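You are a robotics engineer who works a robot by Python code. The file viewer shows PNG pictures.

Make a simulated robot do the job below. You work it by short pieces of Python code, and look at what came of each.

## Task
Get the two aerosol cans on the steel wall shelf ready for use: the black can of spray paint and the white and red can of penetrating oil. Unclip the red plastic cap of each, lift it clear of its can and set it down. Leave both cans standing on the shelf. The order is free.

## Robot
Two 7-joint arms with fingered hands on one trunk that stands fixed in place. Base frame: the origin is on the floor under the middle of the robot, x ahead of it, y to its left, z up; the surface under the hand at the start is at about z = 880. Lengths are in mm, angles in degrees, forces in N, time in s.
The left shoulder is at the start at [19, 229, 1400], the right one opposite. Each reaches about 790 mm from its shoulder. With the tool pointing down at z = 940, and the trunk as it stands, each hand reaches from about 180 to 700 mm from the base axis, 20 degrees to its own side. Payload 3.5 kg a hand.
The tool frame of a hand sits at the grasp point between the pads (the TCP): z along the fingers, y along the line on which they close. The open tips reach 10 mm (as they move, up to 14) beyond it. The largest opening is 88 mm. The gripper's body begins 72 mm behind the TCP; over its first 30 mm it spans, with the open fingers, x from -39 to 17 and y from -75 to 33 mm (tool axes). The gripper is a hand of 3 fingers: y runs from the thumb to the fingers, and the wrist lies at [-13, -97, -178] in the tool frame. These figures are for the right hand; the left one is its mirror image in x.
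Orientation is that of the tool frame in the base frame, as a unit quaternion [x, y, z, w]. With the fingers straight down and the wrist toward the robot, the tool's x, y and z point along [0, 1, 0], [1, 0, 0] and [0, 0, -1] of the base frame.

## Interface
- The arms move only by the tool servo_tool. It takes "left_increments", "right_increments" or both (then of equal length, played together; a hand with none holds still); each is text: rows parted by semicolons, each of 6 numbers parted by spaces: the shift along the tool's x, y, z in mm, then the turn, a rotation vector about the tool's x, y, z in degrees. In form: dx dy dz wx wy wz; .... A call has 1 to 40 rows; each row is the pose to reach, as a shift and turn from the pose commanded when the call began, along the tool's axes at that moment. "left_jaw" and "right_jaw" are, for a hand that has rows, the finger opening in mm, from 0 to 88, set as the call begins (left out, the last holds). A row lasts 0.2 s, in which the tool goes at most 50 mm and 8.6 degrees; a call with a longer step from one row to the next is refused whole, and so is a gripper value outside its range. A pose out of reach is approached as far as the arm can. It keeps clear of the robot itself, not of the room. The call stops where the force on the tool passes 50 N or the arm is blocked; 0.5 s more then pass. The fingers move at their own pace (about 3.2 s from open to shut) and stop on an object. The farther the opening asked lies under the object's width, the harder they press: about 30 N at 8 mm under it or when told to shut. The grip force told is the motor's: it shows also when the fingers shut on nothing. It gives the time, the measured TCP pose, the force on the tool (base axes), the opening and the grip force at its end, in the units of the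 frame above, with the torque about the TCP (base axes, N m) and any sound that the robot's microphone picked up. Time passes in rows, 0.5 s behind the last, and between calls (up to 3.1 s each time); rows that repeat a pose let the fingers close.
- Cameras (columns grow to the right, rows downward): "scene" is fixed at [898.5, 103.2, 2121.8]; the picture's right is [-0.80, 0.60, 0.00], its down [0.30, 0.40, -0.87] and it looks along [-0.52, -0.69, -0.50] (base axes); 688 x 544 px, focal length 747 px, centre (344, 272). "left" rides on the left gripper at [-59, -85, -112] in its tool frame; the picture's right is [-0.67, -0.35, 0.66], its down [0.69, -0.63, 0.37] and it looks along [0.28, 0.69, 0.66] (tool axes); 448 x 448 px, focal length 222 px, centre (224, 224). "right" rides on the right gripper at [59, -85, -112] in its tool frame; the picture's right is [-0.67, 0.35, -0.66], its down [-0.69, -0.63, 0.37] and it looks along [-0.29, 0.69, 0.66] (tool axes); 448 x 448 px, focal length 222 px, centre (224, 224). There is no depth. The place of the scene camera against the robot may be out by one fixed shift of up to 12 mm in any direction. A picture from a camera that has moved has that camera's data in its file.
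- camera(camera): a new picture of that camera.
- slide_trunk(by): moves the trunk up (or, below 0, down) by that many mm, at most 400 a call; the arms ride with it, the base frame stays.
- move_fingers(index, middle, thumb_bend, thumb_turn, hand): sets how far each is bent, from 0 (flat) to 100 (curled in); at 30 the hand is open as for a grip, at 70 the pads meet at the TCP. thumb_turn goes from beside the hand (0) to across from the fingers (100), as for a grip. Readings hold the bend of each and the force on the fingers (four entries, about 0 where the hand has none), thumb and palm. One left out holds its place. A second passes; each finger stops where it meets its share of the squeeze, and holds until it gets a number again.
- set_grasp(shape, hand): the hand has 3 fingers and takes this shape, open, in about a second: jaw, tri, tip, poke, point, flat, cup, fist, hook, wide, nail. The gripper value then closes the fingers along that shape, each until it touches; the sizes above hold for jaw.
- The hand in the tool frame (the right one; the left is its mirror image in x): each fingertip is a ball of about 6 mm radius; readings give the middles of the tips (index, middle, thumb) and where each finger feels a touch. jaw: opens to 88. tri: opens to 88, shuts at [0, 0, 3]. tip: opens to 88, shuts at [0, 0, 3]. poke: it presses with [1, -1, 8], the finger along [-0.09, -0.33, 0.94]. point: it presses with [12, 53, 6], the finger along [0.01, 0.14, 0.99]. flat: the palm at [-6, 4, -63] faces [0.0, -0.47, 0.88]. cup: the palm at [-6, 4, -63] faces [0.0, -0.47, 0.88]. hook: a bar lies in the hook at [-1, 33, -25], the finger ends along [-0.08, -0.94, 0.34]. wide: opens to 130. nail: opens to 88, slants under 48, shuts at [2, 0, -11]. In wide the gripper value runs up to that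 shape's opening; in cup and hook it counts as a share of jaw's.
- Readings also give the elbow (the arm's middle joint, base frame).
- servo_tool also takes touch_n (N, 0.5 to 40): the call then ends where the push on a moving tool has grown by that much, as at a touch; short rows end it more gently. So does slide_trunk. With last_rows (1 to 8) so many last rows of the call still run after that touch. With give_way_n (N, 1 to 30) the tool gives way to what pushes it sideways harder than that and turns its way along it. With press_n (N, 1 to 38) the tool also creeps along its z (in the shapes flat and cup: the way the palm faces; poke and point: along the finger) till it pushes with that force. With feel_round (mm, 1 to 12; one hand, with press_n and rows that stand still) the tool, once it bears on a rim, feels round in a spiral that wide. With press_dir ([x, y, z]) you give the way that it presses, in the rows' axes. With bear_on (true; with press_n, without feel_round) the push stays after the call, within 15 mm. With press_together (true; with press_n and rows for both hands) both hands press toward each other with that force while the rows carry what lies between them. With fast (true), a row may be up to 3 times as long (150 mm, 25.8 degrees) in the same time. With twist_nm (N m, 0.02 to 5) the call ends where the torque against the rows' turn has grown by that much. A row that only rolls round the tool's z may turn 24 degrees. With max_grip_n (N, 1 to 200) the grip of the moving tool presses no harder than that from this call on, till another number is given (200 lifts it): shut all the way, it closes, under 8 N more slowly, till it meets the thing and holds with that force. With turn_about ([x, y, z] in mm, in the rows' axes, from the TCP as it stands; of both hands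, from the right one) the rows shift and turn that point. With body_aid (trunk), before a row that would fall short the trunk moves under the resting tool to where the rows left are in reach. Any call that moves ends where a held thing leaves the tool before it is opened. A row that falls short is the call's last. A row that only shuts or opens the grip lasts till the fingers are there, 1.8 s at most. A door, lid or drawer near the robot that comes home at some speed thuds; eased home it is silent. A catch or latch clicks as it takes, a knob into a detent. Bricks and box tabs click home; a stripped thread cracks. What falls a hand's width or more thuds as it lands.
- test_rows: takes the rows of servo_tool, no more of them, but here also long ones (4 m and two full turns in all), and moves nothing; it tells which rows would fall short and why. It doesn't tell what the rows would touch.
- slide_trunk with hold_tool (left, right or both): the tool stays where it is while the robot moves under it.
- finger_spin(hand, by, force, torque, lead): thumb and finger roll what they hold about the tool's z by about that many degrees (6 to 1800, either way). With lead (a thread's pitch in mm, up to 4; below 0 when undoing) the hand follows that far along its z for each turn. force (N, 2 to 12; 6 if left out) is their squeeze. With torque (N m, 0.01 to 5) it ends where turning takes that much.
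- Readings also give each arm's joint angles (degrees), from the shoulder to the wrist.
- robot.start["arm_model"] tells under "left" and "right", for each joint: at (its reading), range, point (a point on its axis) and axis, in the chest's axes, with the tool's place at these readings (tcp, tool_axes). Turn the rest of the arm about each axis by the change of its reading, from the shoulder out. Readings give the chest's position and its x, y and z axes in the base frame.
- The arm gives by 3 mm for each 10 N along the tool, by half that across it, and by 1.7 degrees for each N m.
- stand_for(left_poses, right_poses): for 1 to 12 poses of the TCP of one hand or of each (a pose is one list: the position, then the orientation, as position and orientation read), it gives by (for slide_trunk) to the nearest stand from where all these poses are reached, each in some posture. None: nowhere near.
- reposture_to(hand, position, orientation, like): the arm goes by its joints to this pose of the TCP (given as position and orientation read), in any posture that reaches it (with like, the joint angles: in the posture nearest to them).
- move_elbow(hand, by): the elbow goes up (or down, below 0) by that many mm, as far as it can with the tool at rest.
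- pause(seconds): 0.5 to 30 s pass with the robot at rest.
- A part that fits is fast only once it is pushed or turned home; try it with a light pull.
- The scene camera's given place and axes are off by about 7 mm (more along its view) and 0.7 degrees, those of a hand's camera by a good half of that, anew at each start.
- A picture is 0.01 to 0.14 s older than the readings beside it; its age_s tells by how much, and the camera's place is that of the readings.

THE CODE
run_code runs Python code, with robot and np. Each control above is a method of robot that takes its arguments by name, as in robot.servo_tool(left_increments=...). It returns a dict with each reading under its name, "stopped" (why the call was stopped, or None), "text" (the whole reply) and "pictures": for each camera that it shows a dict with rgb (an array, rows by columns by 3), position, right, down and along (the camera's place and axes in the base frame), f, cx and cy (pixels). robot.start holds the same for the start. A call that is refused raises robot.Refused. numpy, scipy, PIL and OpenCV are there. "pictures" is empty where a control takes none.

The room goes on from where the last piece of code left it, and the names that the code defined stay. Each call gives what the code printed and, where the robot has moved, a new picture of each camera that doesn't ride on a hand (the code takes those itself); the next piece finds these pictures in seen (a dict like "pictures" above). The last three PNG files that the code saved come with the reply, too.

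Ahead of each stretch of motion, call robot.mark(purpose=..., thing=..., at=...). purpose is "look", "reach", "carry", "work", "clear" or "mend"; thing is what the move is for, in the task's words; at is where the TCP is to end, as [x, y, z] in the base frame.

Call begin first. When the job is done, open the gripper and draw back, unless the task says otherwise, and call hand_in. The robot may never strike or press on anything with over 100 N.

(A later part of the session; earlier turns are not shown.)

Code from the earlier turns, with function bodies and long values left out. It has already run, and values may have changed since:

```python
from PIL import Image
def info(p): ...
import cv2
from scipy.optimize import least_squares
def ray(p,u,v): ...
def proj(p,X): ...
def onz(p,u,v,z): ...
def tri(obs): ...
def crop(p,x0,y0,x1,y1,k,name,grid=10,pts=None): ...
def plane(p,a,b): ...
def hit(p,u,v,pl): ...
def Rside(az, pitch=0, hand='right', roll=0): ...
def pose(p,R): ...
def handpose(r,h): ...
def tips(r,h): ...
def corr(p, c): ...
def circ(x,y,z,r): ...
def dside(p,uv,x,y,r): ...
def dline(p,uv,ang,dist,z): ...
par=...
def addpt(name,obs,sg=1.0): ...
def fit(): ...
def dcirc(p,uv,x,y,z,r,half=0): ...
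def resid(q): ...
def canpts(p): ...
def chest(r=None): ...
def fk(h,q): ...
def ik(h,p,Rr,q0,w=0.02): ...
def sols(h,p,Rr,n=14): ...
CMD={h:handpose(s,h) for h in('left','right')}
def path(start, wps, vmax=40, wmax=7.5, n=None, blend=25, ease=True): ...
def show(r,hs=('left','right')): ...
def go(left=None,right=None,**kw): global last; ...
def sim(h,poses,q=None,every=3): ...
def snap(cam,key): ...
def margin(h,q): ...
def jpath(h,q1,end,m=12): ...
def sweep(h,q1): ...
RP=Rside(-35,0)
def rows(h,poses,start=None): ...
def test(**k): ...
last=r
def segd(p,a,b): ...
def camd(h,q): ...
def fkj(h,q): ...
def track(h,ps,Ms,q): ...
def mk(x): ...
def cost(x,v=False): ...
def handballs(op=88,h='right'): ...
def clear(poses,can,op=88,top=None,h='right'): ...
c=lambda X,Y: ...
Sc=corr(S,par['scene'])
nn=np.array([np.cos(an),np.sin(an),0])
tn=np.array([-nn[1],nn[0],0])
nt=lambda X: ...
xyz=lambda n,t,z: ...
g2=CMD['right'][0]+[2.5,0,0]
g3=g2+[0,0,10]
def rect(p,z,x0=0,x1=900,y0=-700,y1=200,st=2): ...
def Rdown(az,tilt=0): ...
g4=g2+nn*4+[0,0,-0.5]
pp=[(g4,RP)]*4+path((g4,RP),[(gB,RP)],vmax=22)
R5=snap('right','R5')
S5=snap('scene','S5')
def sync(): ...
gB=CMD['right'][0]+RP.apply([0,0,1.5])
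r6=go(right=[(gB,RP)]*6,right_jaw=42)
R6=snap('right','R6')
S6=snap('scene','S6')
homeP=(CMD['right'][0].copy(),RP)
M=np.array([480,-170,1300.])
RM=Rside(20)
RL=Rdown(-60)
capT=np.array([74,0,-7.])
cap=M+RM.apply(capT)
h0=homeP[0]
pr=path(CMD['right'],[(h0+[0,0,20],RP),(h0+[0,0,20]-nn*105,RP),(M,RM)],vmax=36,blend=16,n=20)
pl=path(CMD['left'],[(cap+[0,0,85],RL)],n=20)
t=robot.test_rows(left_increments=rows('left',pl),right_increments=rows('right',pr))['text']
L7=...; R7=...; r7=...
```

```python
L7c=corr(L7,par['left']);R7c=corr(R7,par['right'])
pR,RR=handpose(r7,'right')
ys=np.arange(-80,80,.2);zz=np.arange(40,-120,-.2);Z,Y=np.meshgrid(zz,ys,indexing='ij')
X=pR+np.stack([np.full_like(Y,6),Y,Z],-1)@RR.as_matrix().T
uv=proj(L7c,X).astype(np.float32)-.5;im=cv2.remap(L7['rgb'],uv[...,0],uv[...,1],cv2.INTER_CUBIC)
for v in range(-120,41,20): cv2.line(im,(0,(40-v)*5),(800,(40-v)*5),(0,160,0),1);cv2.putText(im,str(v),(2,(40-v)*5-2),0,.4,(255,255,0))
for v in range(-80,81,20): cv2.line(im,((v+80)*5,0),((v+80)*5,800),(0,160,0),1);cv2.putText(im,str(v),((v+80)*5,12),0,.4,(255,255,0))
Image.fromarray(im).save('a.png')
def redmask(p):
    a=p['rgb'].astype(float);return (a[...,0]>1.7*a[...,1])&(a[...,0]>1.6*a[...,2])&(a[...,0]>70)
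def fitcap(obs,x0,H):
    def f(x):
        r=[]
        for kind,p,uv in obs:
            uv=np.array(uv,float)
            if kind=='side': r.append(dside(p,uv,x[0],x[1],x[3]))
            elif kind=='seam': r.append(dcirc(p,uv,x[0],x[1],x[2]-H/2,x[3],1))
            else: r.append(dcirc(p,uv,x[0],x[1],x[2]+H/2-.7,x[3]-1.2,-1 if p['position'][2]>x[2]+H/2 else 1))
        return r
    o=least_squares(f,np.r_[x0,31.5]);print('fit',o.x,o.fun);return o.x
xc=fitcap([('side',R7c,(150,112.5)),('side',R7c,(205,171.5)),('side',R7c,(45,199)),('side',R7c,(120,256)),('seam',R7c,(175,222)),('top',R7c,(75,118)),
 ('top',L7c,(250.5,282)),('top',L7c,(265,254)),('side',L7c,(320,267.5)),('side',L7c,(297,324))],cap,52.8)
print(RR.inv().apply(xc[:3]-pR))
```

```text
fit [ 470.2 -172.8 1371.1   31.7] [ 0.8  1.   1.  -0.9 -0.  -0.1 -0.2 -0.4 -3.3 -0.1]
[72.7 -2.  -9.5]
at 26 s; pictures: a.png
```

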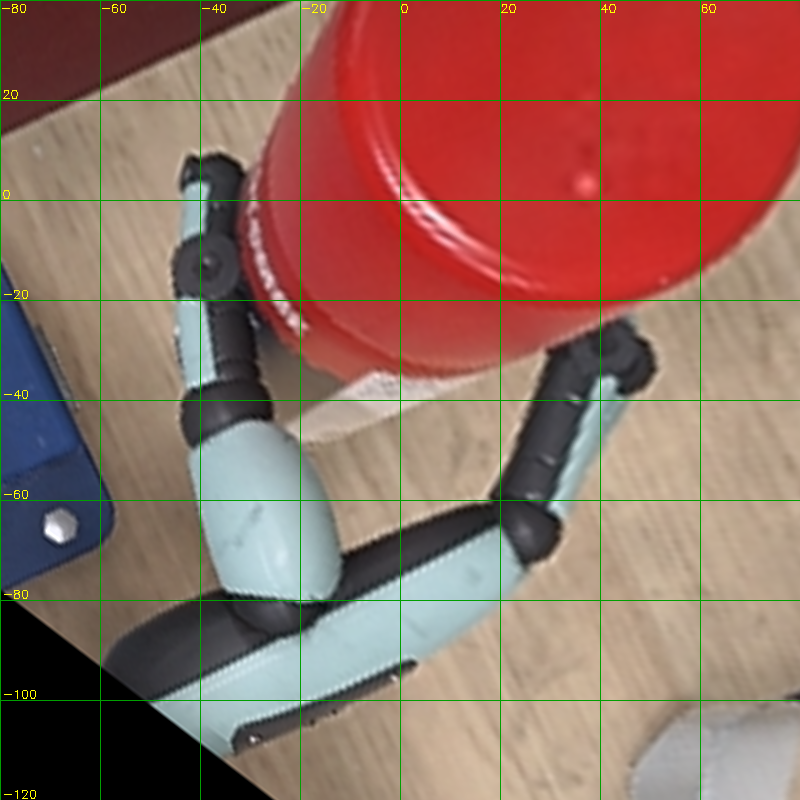

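```python
cap=np.array([470.2,-173.5,1371.])
gL=cap-RL.apply([1.3,0,0])
robot.mark(purpose='reach',thing='red cap of the black can of spray paint',at=gL.tolist())
r8=go(left=path(CMD['left'],[(gL,RL)],vmax=22));sync()
print(r8['right_position'],r8['right_contact_force'])
if np.linalg.norm(r8['left_contact_force'])<3 and not r8['stopped']:
    gL=gL+(np.array(r8['right_position'])-pR)
    r9=go(left=[(gL,RL)]*6,left_jaw=42);sync();show(r9,['right']);print(r9.get('left_touch'))
R9=snap('right','R9');L9=snap('left','L9')
crop(R9,0,0,448,448,2,'a.png',20);crop(L9,0,0,448,448,2,'b.png',20)
```

```text
left err [0.6 0.2 1.5] [0.2 0.2 0. ]
t 28.2 stopped None []
left position=[469.7, -174.0, 1372.5] contact_force=[-0.2, -0.1, -1.3] ft_torque=[-0.01, 0.01, 0.04] grip_width=87.8 grip_force=0.0 finger forces=[0.0, 0.0, 0.0, 0.1, 0.0, 0.0] fingertips=[[-4.6, 49.2, 2.0], [9.7, 49.4, 2.5], [0.0, -49.6, 0.9]] joint angles=[103.4, 12.7, -54.4, 61.0, 110.6, -88.0, 37.0] elbow=[315.0, 164.4, 1455.5]
[479.6, -171.5, 1298.3] [-0.8, 0.9, -4.5]
left err [1.1 1.2 0.8] [-0.2 -0.2  0. ]
t 29.7 stopped None []
left position=[470.2, -173.1, 1371.8] contact_force=[0.5, 0.8, -0.5] ft_torque=[0.01, 0.02, 0.01] grip_width=52.2 grip_force=30.3 finger forces=[20.7, 10.6, 0.1, 0.1, 31.3, 0.0] fingertips=[[-4.6, 36.2, 3.1], [8.5, 36.6, 3.0], [0.1, -35.2, 2.3]] joint angles=[103.0, 12.9, -54.6, 61.7, 109.9, -87.4, 37.1] elbow=[318.4, 162.7, 1451.1]
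t 29.7 stopped None []
right position=[479.6, -171.4, 1298.4] contact_force=[0.0, -0.1, -3.3] ft_torque=[0.04, -0.01, -0.01] grip_width=65.9 grip_force=29.9 finger forces=[19.2, 7.9, 0.0, 0.1, 26.4, 0.0] fingertips=[[5.2, 33.3, 4.5], [-8.7, 34.9, 3.8], [0.1, -35.6, 4.4]] joint angles=[17.9, 12.7, -25.1, 132.5, 110.8, 89.7, -77.6] elbow=[134.2, -290.4, 1091.1]
[[-5.5, 32.0, 2.8], [7.8, 32.5, 2.4], [0.4, -31.6, 2.2]]
at 30 s; pictures: scene, a.png, b.png
```

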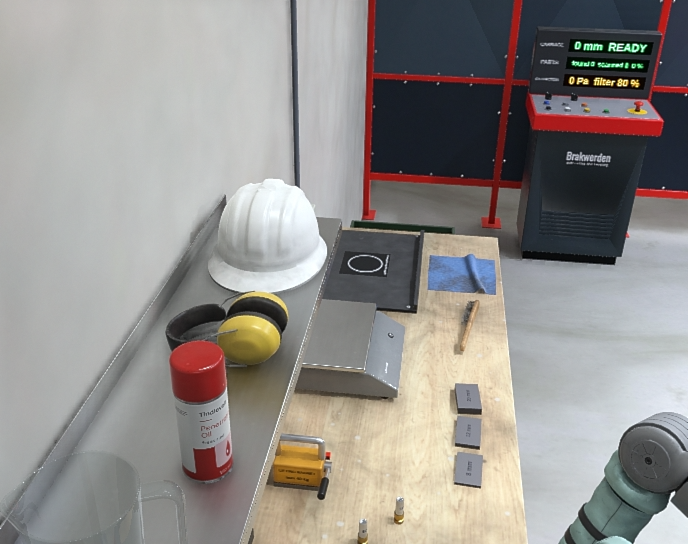

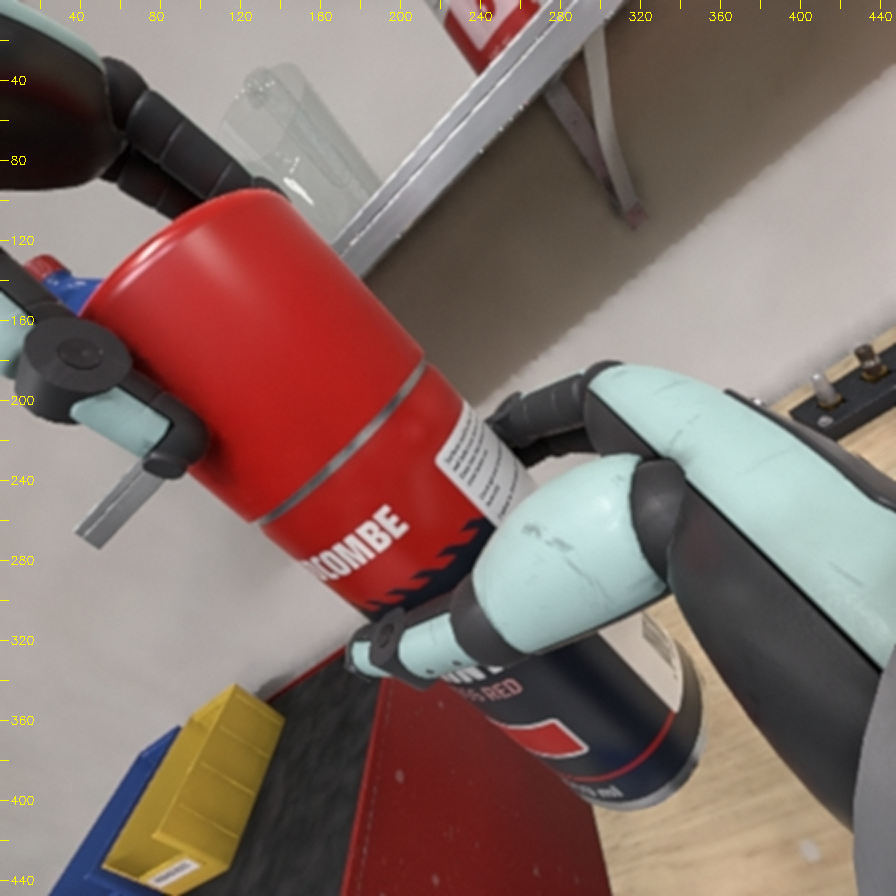

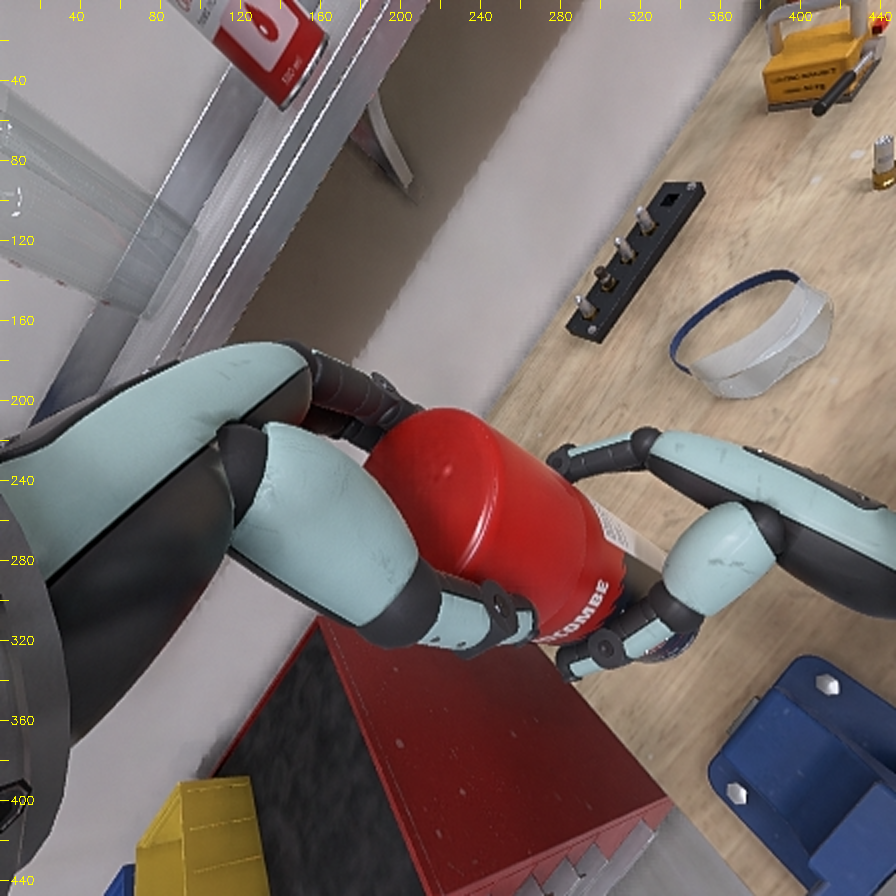

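```python
l0,RL0=CMD['left']
robot.mark(purpose='work',thing='red cap of the black can of spray paint',at=(l0+[0,0,16]).tolist())
r10=go(left=[(l0+[0,0,z],RL0) for z in (2,4.5,7,9.5,12,14.5,16)]);show(r10,['right'])
print([l for l in r10['text'].split('\n') if not l.startswith(('left','right'))])
R10=snap('right','R10');L10=snap('left','L10')
crop(R10,0,0,448,448,2,'a.png',20);crop(L10,0,0,448,448,2,'b.png',20)
```

```text
left err [-0.9 -0.9  0.4] [0. 0. 0.]
t 31.5 stopped None ['heard: pop']
left position=[469.3, -174.0, 1388.2] contact_force=[-0.6, 0.5, -0.3] ft_torque=[0.0, 0.01, -0.02] grip_width=51.0 grip_force=29.2 finger forces=[20.7, 10.7, 0.0, 0.0, 31.1, 0.0] fingertips=[[-4.6, 36.2, 3.1], [10.7, 35.8, 4.2], [0.1, -35.2, 2.3]] joint angles=[104.9, 12.6, -53.7, 59.7, 111.6, -89.0, 36.8] elbow=[314.7, 158.4, 1462.5]
t 31.5 stopped None ['heard: pop']
right position=[479.7, -171.4, 1298.3] contact_force=[0.5, -0.8, -4.0] ft_torque=[0.04, -0.09, -0.01] grip_width=65.7 grip_force=30.3 finger forces=[19.4, 7.9, 0.0, 0.0, 27.2, 0.1] fingertips=[[5.2, 33.3, 4.5], [-10.7, 35.2, 4.1], [-0.8, -36.4, 3.7]] joint angles=[17.9, 12.8, -25.1, 132.5, 110.9, 89.6, -77.5] elbow=[134.2, -290.4, 1091.1]
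['clock: 31.5', 'trunk travel left (down, up): [-436.0, 18.0]', 'chest position: [-25.6, -2.0, 1362.5]', 'chest axes: [[1.0, 0.0, -0.0039], [0.0, 1.0, 0.0011], [0.0039, -0.0011, 1.0]]', 'heard: pop']
at 31 s; pictures: scene, a.png, b.png
```

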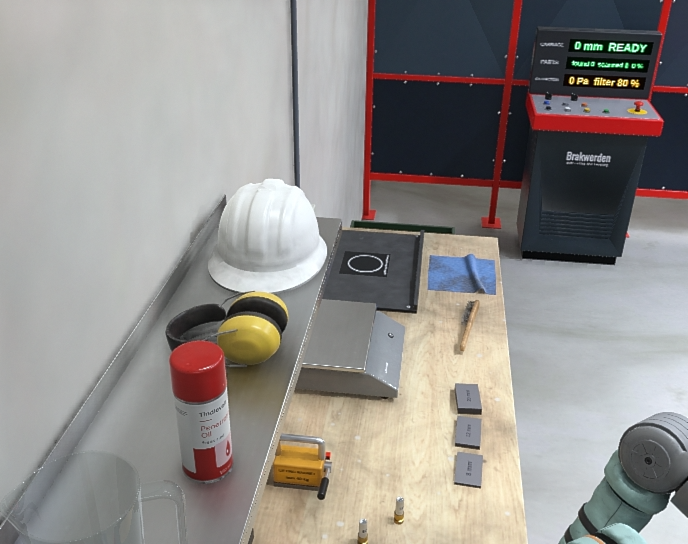

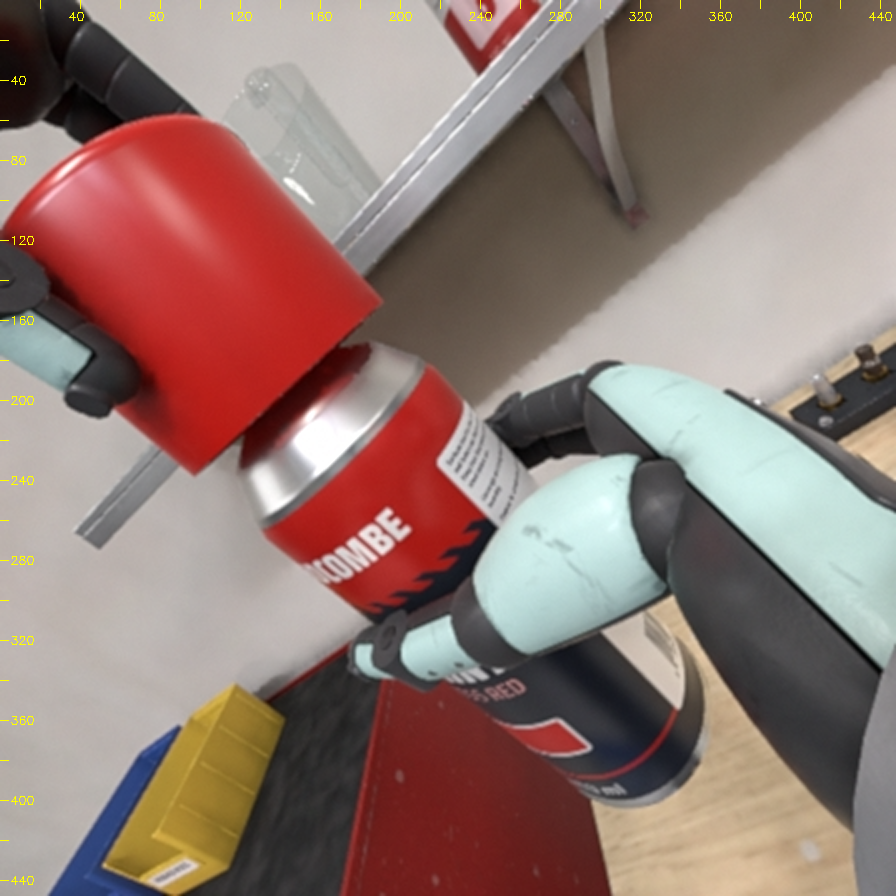

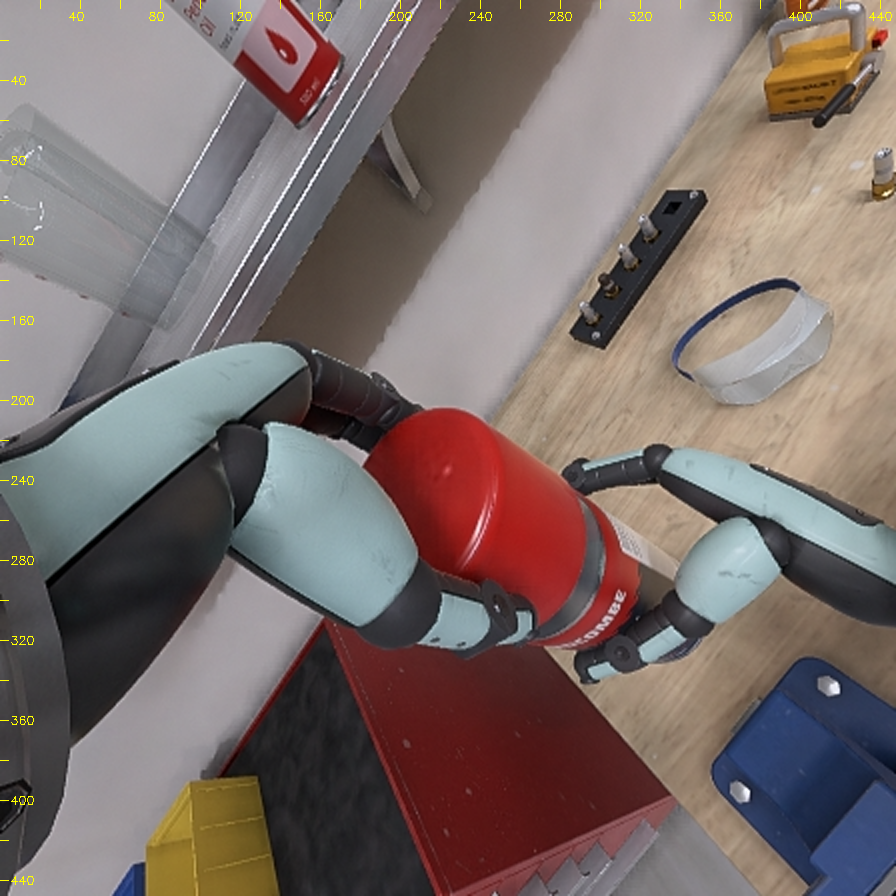

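```python
sync()
l1=CMD['left'][0]+[0,0,50];Cb=xyz(378,35,880)
hP=homeP[0]-tn*5
m0=CMD['right'][0];d=(hP-nn*105-m0);d[2]=0;d/=np.linalg.norm(d)
pr=[CMD['right']]*3+path(CMD['right'],[(m0+d*75,Rside(10)),(hP+[0,0,22]-nn*105,RP),(hP+[0,0,20]-nn*12,RP),(hP+[0,0,9],RP)],vmax=36,blend=16,n=21)
pl=path(CMD['left'],[(l1,RL)],n=3,ease=False)+[(l1,RL)]*4+path((l1,RL),[(Cb+[0,0,130],RL),(Cb+[0,0,70],RL)],n=17)
print([round(float(np.linalg.norm(a[0][:2]-b[0][:2]))) for a,b in zip(pl,pr)]);print([round(a[0][2]-27-b[0][2]-97) for a,b in zip(pl,pr)],clear(pr,'oil',60).min())
t=robot.test_rows(left_increments=rows('left',pl),right_increments=rows('right',pr))['text'];print(t)
ql=np.array(last['left_joint angles']);qr=np.array(last['right_joint angles']);dm=[]
def armballs(h,q,p,Rr):
    pts=fk(h,q)[2];B_=handballs(64,h);X=np.c_[p+Rr.apply(B_[:,:3]),B_[:,3]]
    return np.r_[X,[np.r_[pts[3]*(1-t)+pts[5]*t,50] for t in np.linspace(0,1,7)],[np.r_[p+Rr.apply([59 if h=='right' else -59,-90,-120]),25]]]
for a,b in zip(pl,pr):
    ql,_=ik('left',*a,ql,.1);qr,_=ik('right',*b,qr,.1);U=armballs('left',ql,*a);V=armballs('right',qr,*b)
    dm.append(round((np.linalg.norm(U[:,None,:3]-V[None,:,:3],axis=2)-U[:,None,3]-V[None,:,3]).min()))
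print(dm)
if 'every row' in t and min(dm)>30:
    robot.mark(purpose='carry',thing='black can of spray paint and its red cap',at=hP.tolist())
    r11=go(left=pl,right=pr);sync()
    R11=snap('right','R11');L11=snap('left','L11')
    crop(R11,0,0,448,448,2,'a.png',20);crop(L11,0,0,448,448,2,'b.png',20,pts=list(proj(corr(L11,par['left']),circ(*Cb,32)[::4]))+list(proj(corr(L11,par['left']),circ(*xyz(378,118,880),32)[::4]))+list(proj(corr(L11,par['left']),np.array([xyz(299,t,880) for t in range(-300,300,10)]))))
```

```text
[11, 11, 11, 11, 28, 57, 82, 102, 121, 138, 156, 174, 192, 211, 230, 248, 267, 286, 305, 330, 359, 388, 406, 413]
[-17, -1, 16, 16, 16, 16, 6, -24, -67, -118, -170, -222, -274, -326, -378, -430, -481, -533, -585, -623, -655, -688, -708, -713] 34.84755274348702
every row is in reach
left fingertips at the last pose, as now bent (base frame): [[305.0, -277.0, 946.0], [318.0, -270.0, 946.0], [273.0, -213.0, 946.0]]
right fingertips at the last pose, as now bent (base frame): [[485.0, -628.0, 1546.0], [484.0, -629.0, 1531.0], [525.0, -571.0, 1540.0]]
[80, 97, 107, 107, 108, 110, 109, 88, 59, 46, 52, 30, 28, 43, 56, 55, 53, 52, 75, 103, 128, 153, 170, 176]
at 31 s; pictures: scene
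```

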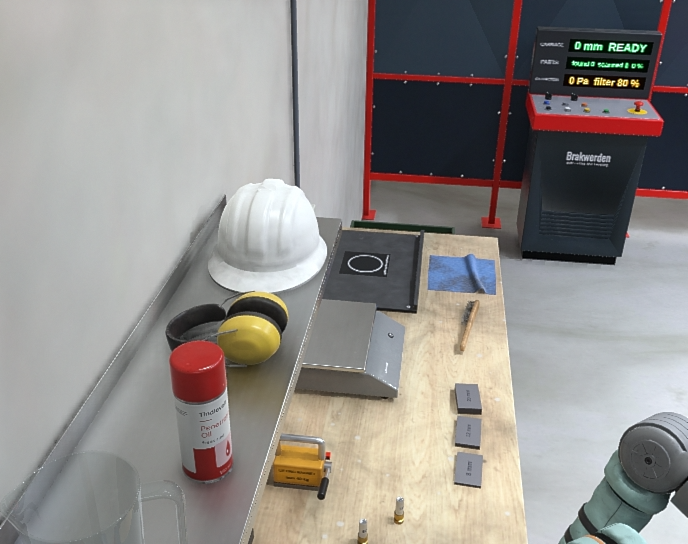

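```python
def armgap(pl,pr):
    ql=np.array(last['left_joint angles']);qr=np.array(last['right_joint angles']);dm=[]
    for a,b in zip(pl,pr):
        ql,_=ik('left',*a,ql,.1);qr,_=ik('right',*b,qr,.1);U=armballs('left',ql,*a);V=armballs('right',qr,*b)
        dm.append(round((np.linalg.norm(U[:,None,:3]-V[None,:,:3],axis=2)-U[:,None,3]-V[None,:,3]).min()))
    return dm
pl=path(CMD['left'],[(l1,RL)],n=3,ease=False)+[(l1,RL)]*4+path((l1,RL),[([430,-150,1210],RL),(Cb+[0,0,125],RL),(Cb+[0,0,70],RL)],n=17,blend=50)
dm=armgap(pl,pr);print(dm)
t=robot.test_rows(left_increments=rows('left',pl),right_increments=rows('right',pr))['text'];print(t)
if 'every row' in t and min(dm)>45:
    robot.mark(purpose='carry',thing='black can of spray paint and its red cap',at=hP.tolist())
    r11=go(left=pl,right=pr);sync()
    R11=snap('right','R11');L11=snap('left','L11');L11c=corr(L11,par['left'])
    crop(R11,0,0,448,448,2,'a.png',20);crop(L11,0,0,448,448,2,'b.png',20,pts=list(proj(L11c,circ(*Cb,32)[::4]))+list(proj(L11c,circ(*xyz(378,118,880),32)[::4]))+list(proj(L11c,np.array([xyz(299,t,880) for t in range(-50,300,10)]))))
```

```text
[80, 97, 107, 107, 108, 110, 109, 88, 63, 62, 78, 69, 83, 102, 112, 114, 100, 91, 101, 117, 135, 154, 170, 176]
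every row is in reach
left fingertips at the last pose, as now bent (base frame): [[305.0, -277.0, 946.0], [318.0, -270.0, 946.0], [273.0, -213.0, 946.0]]
right fingertips at the last pose, as now bent (base frame): [[485.0, -628.0, 1546.0], [484.0, -629.0, 1531.0], [525.0, -571.0, 1540.0]]
left err [-1.   0.1 -3.2] [0.2 0.2 0. ]
right err [1.4 1.1 1.1] [-0.1  0.3 -0.1]
t 37.4 stopped None []
left position=[290.3, -243.3, 946.8] contact_force=[0.6, -0.1, -0.6] ft_torque=[-0.01, 0.0, -0.02] grip_width=50.9 grip_force=29.9 finger forces=[20.6, 9.5, 0.1, 0.1, 30.7, 0.1] fingertips=[[-5.5, 36.4, 2.8], [8.5, 36.7, 3.2], [-0.7, -34.5, 3.0]] joint angles=[62.2, -8.1, -90.4, 72.0, 46.9, -56.7, 65.9] elbow=[256.7, 123.5, 1209.9]
right position=[502.4, -598.4, 1540.4] contact_force=[-0.5, 0.6, -3.2] ft_torque=[-0.02, 0.03, -0.01] grip_width=65.7 grip_force=30.3 finger forces=[19.6, 7.6, 0.0, 0.0, 27.1, 0.0] fingertips=[[3.8, 34.4, 3.8], [-9.9, 34.4, 4.1], [-0.8, -36.4, 3.7]] joint angles=[56.5, 36.8, 21.2, 92.2, 106.3, 95.6, -98.3] elbow=[274.2, -384.5, 1275.1]
at 37 s; pictures: scene, a.png, b.png
```

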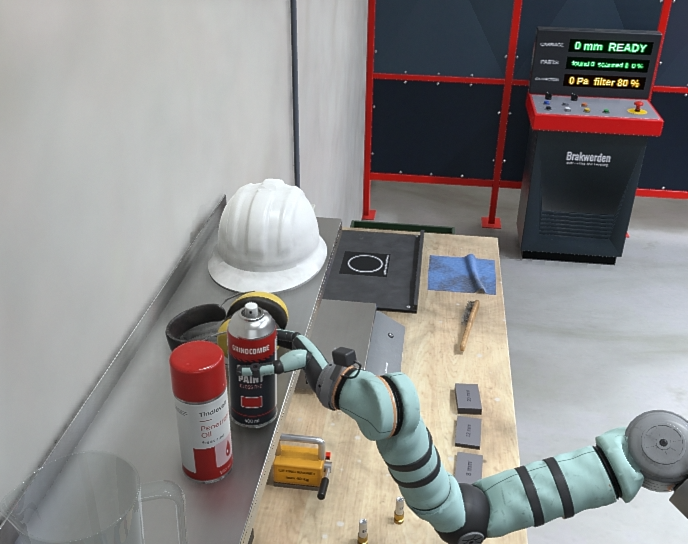

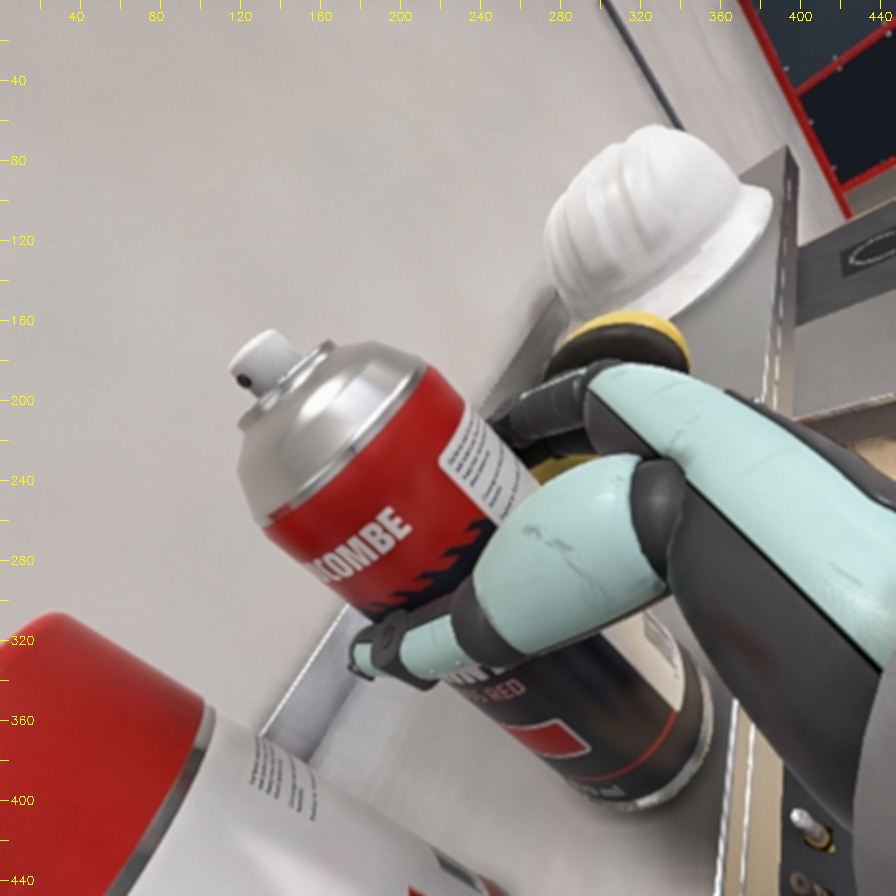

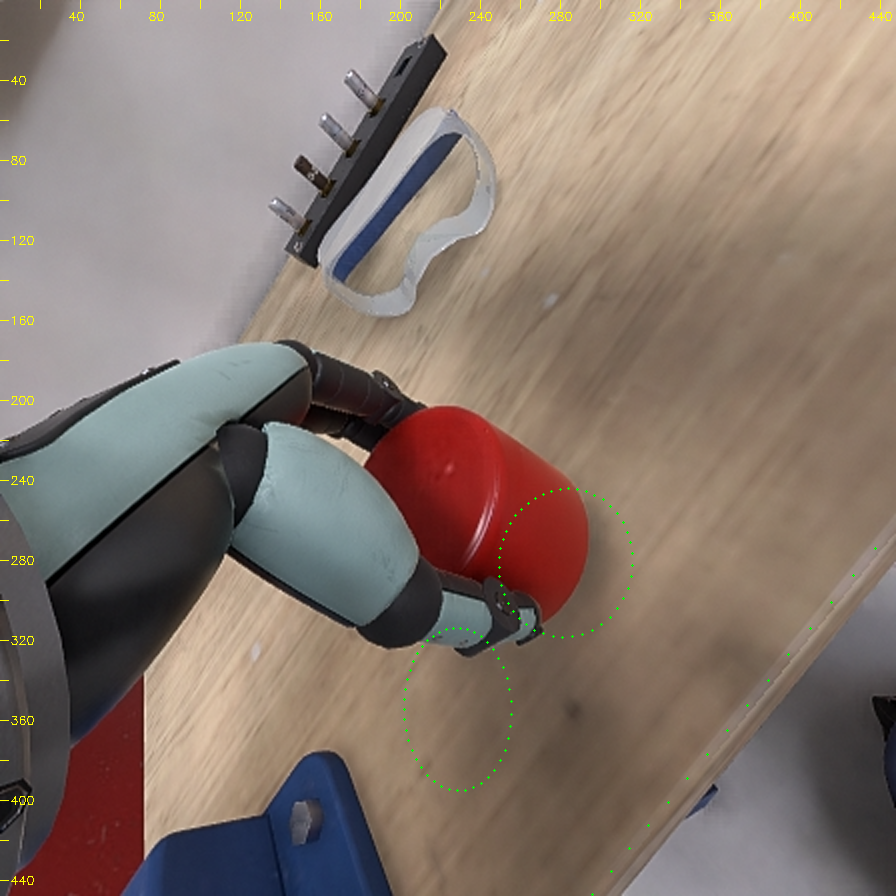

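```python
a0=CMD['right'][0]
robot.mark(purpose='carry',thing='black can of spray paint',at=(a0+nn*4-[0,0,10]).tolist())
b0=CMD['left'][0]
r12=go(right=[(a0+nn*k+[0,0,-z],RP) for k,z in ((2.5,2.5),(4,5.5),(4,8),(4,10),(4,11.5),(4,13))],touch_n=3);sync()
robot.mark(purpose='carry',thing='red cap of the black can of spray paint',at=[b0[0],b0[1],907.])
r13=go(left=[(np.r_[b0[:2],z],RL) for z in (925,912,909.5,907.5,905.5,903.5,901.5,899.5)],touch_n=3);sync();show(r13,['right'])
R13=snap('right','R13');L13=snap('left','L13')
crop(R13,0,0,448,448,2,'a.png',20);crop(L13,0,0,448,448,2,'b.png',20)
```

```text
right err [-1.2 -0.1  4.1] [-0.   0.2  0. ]
t 39.1 stopped stopped in row 6 (right hand): the force on the tool changed by as much as was asked; the commanded pose now lies on the row's line, as far along as the tool got []
right position=[504.0, -601.3, 1531.5] contact_force=[-0.4, -0.2, -3.2] ft_torque=[-0.01, 0.02, -0.01] grip_width=65.7 grip_force=29.8 finger forces=[19.7, 7.3, 0.0, 0.0, 26.7, 0.0] fingertips=[[3.8, 34.4, 3.8], [-9.9, 34.4, 4.1], [-0.9, -37.2, 3.7]] joint angles=[55.2, 36.5, 21.4, 92.4, 106.7, 94.9, -97.2] elbow=[274.3, -385.2, 1270.3]
left err [-0.8 -0.1  6.1] [-0.1 -0.  -0.1]
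t 42.1 stopped stopped in row 7 (left hand): the force on the tool changed by as much as was asked; the commanded pose now lies on the row's line, as far along as the tool got []
left position=[289.5, -243.4, 905.6] contact_force=[1.6, -0.1, 1.8] ft_torque=[0.0, -0.01, 0.01] grip_width=50.8 grip_force=30.2 finger forces=[20.4, 9.6, 0.0, 0.0, 30.7, 0.1] fingertips=[[-5.5, 36.4, 2.8], [8.5, 36.7, 3.2], [-0.7, -34.5, 3.0]] joint angles=[57.8, -11.0, -93.2, 63.6, 42.0, -49.7, 62.9] elbow=[238.7, 117.6, 1194.7]
t 42.1 stopped stopped in row 7 (left hand): the force on the tool changed by as much as was asked; the commanded pose now lies on the row's line, as far along as the tool got []
right position=[504.2, -599.7, 1532.2] contact_force=[0.1, -0.2, -3.6] ft_torque=[0.02, -0.02, 0.03] grip_width=65.7 grip_force=30.2 finger forces=[19.6, 7.3, 0.1, 0.0, 27.2, 0.1] fingertips=[[3.8, 34.4, 3.8], [-9.9, 34.4, 4.1], [-1.7, -36.9, 4.3]] joint angles=[55.3, 36.4, 21.4, 92.2, 106.6, 94.8, -96.6] elbow=[274.3, -385.2, 1270.3]
at 42 s; pictures: scene, a.png, b.png
```

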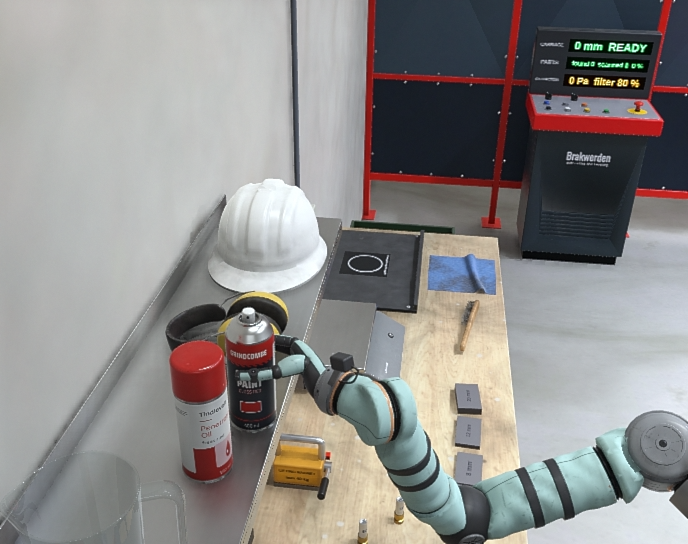

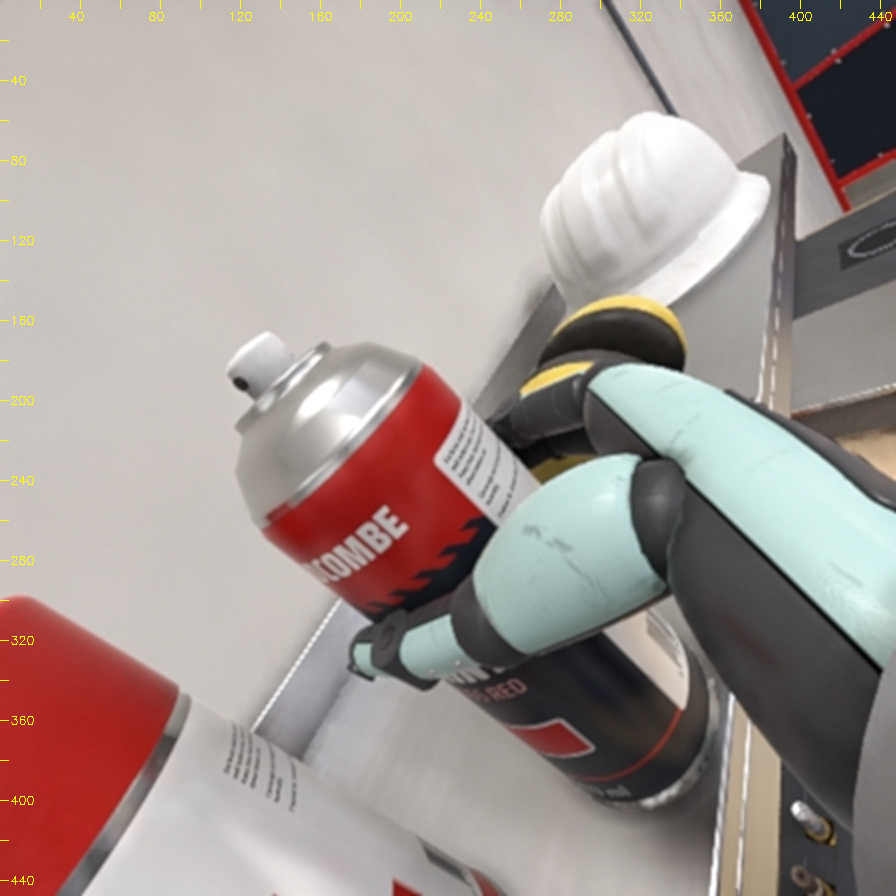

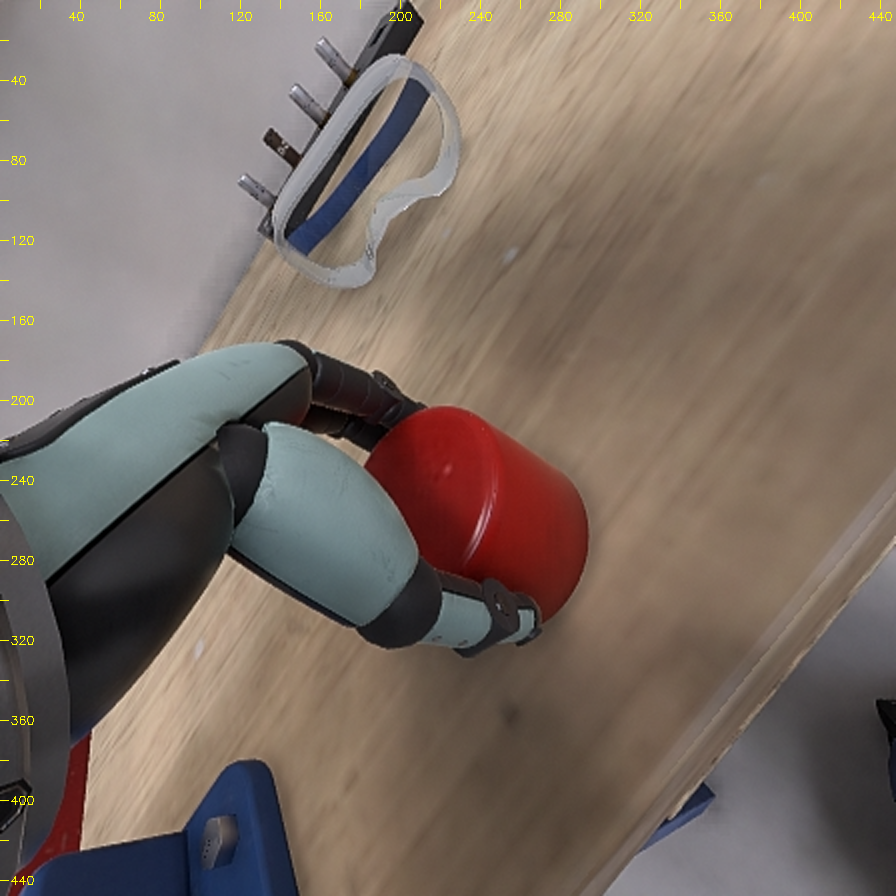

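```python
a0=CMD['right'][0]-[0,0,2];b0=CMD['left'][0]
paintNow=np.r_[(a0+RP.apply([0,-1.5,-9.5]))[:2],31.3,1578,1625]
RO=Rside(-47)
gO=np.r_[par['oil'][:2],1514.]+RO.apply([0,0,8]);preO=gO+RO.apply([0,-8,-75])
pr=[(a0,RP)]*5+path((a0,RP),[(a0+RP.apply([0,0,-72]),RP),(gO+RO.apply([0,8,-118]),RO),(preO,RO)],vmax=30,blend=15,n=18)
lw=np.array([445,-90,1470.])
pl=[(b0,RL)]*5+path((b0,RL),[(b0+[0,0,90],RL),([425,-150,1200],RL),(lw,RL)],blend=40,n=18)
print(clear(pr,paintNow),clear(pr,'oil'))
fin=path((preO,RO),[(gO+RO.apply([0,-2,-30]),RO),(gO,RO)],vmax=12);print(clear(fin,paintNow),clear(fin,'oil'))
dm=armgap(pl,pr);print(dm)
t=robot.test_rows(left_increments=rows('left',pl+[pl[-1]]),right_increments=rows('right',pr+[(gO,RO)]))['text'];print(t)
print(max(np.linalg.norm(pl[i+1][0]-pl[i][0]) for i in range(len(pl)-1)))
```

```text
[ 4.7  4.7  4.7  4.7  4.7  5.9  8.9 13.2 19.4 28.2 34.2 32.6 26.9 23.4 23.  25.7 31.3 38.4 40.8 36.5 30.7 28.1 27.4] [21.2 21.2 21.2 21.2 21.2 24.6 32.2 44.  56.4 69.2 77.3 76.9 72.2 68.8 67.2 67.4 69.3 72.4 71.2 64.7 51.9 42.2 37.6]
[25.4 21.8 17.8 15.3 12.9 10.6  8.8  9.   9.5] [35.  29.7 22.9 17.2 12.9 10.6  9.9  7.   5.9]
[198, 197, 197, 197, 197, 188, 169, 148, 135, 128, 123, 120, 124, 129, 128, 119, 104, 91, 80, 83, 92, 104, 111]
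every row is in reach
left fingertips at the last pose, as now bent (base frame): [[458.0, -122.0, 1468.0], [471.0, -115.0, 1468.0], [427.0, -58.0, 1468.0]]
right fingertips at the last pose, as now bent (base frame): [[577.0, -582.0, 1517.0], [577.0, -582.0, 1503.0], [628.0, -534.0, 1512.0]]
39.210860679009826
at 42 s; pictures: scene
```

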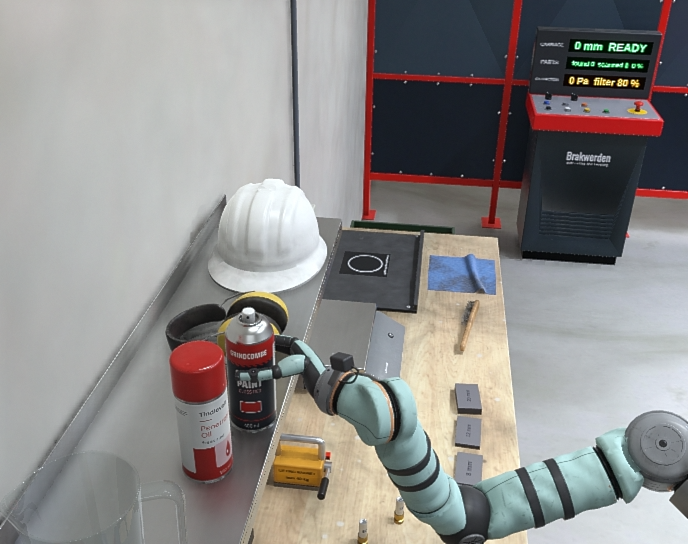

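```python
robot.mark(purpose='clear',thing='black can of spray paint and its red cap',at=(a0+RP.apply([0,0,-72])).tolist())
r=go(left=[(b0,RL)]*4,right=[(a0,RP)]*4,left_jaw=88,right_jaw=88)
if r['right_grip_force']<2 and r['left_grip_force']<2:
    robot.mark(purpose='reach',thing='white and red can of penetrating oil',at=gO.tolist())
    r14=go(left=pl[5:],right=pr[5:]);sync()
R14=snap('right','R14');L14=snap('left','L14');S14=snap('scene','S14')
crop(R14,0,0,448,448,2,'a.png',20,pts=canpts(corr(R14,par['right'])));crop(L14,0,0,448,448,2,'b.png',20,pts=canpts(corr(L14,par['left'])))
crop(S14,150,280,400,544,4,'c.png',pts=proj(Sc,tips(last,'right')))
```

```text
left err [-0.5  2.1  1. ] [-0.1 -0.1  0. ]
right err [ 1.4 -0.5 -1.1] [ 0.2 -0.2  0. ]
t 43.3 stopped None []
left position=[289.0, -241.3, 906.6] contact_force=[-0.2, 0.2, -0.2] ft_torque=[0.0, -0.04, 0.04] grip_width=81.5 grip_force=0.2 finger forces=[0.0, 0.0, 0.0, 0.0, 0.1, 0.1] fingertips=[[-5.5, 49.5, 3.0], [8.9, 50.5, 2.7], [-0.5, -49.8, 1.2]] joint angles=[57.7, -11.0, -93.3, 63.4, 41.8, -49.6, 62.8] elbow=[237.6, 120.5, 1193.1]
right position=[505.6, -600.2, 1529.1] contact_force=[0.6, 0.9, 1.1] ft_torque=[-0.03, -0.02, -0.02] grip_width=83.6 grip_force=0.1 finger forces=[0.0, 0.0, 0.0, 0.0, 0.1, 0.0] fingertips=[[4.8, 50.0, 2.0], [-8.4, 50.5, 3.6], [0.2, -49.0, 2.5]] joint angles=[55.2, 36.4, 21.4, 92.1, 106.6, 94.6, -96.2] elbow=[275.6, -381.9, 1269.1]
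left err [0.1 3.2 1.7] [-0.1 -0.3  0. ]
right err [0.1 0.8 0.1] [-0.1  0.1  0.1]
t 47.8 stopped None []
left position=[445.1, -86.8, 1471.7] contact_force=[0.5, -0.8, 0.5] ft_torque=[0.01, -0.02, 0.0] grip_width=87.7 grip_force=0.0 finger forces=[0.0, 0.1, 0.0, 0.0, 0.1, 0.0] fingertips=[[-5.3, 49.3, 2.1], [8.9, 50.5, 2.7], [0.4, -51.6, 1.5]] joint angles=[111.4, 30.5, -56.6, 71.6, 128.8, -94.5, 40.2] elbow=[301.6, 237.4, 1519.6]
right position=[554.0, -494.1, 1514.1] contact_force=[1.1, 0.0, 0.4] ft_torque=[0.0, 0.02, 0.01] grip_width=83.5 grip_force=0.0 finger forces=[0.0, 0.0, 0.0, 0.1, 0.0, 0.0] fingertips=[[5.1, 49.3, 2.3], [-8.4, 50.5, 3.6], [0.8, -49.8, 0.9]] joint angles=[64.5, 23.9, 9.8, 78.2, 74.7, 108.8, -89.0] elbow=[311.0, -306.1, 1288.6]
at 48 s; pictures: scene, a.png, b.png, c.png
```

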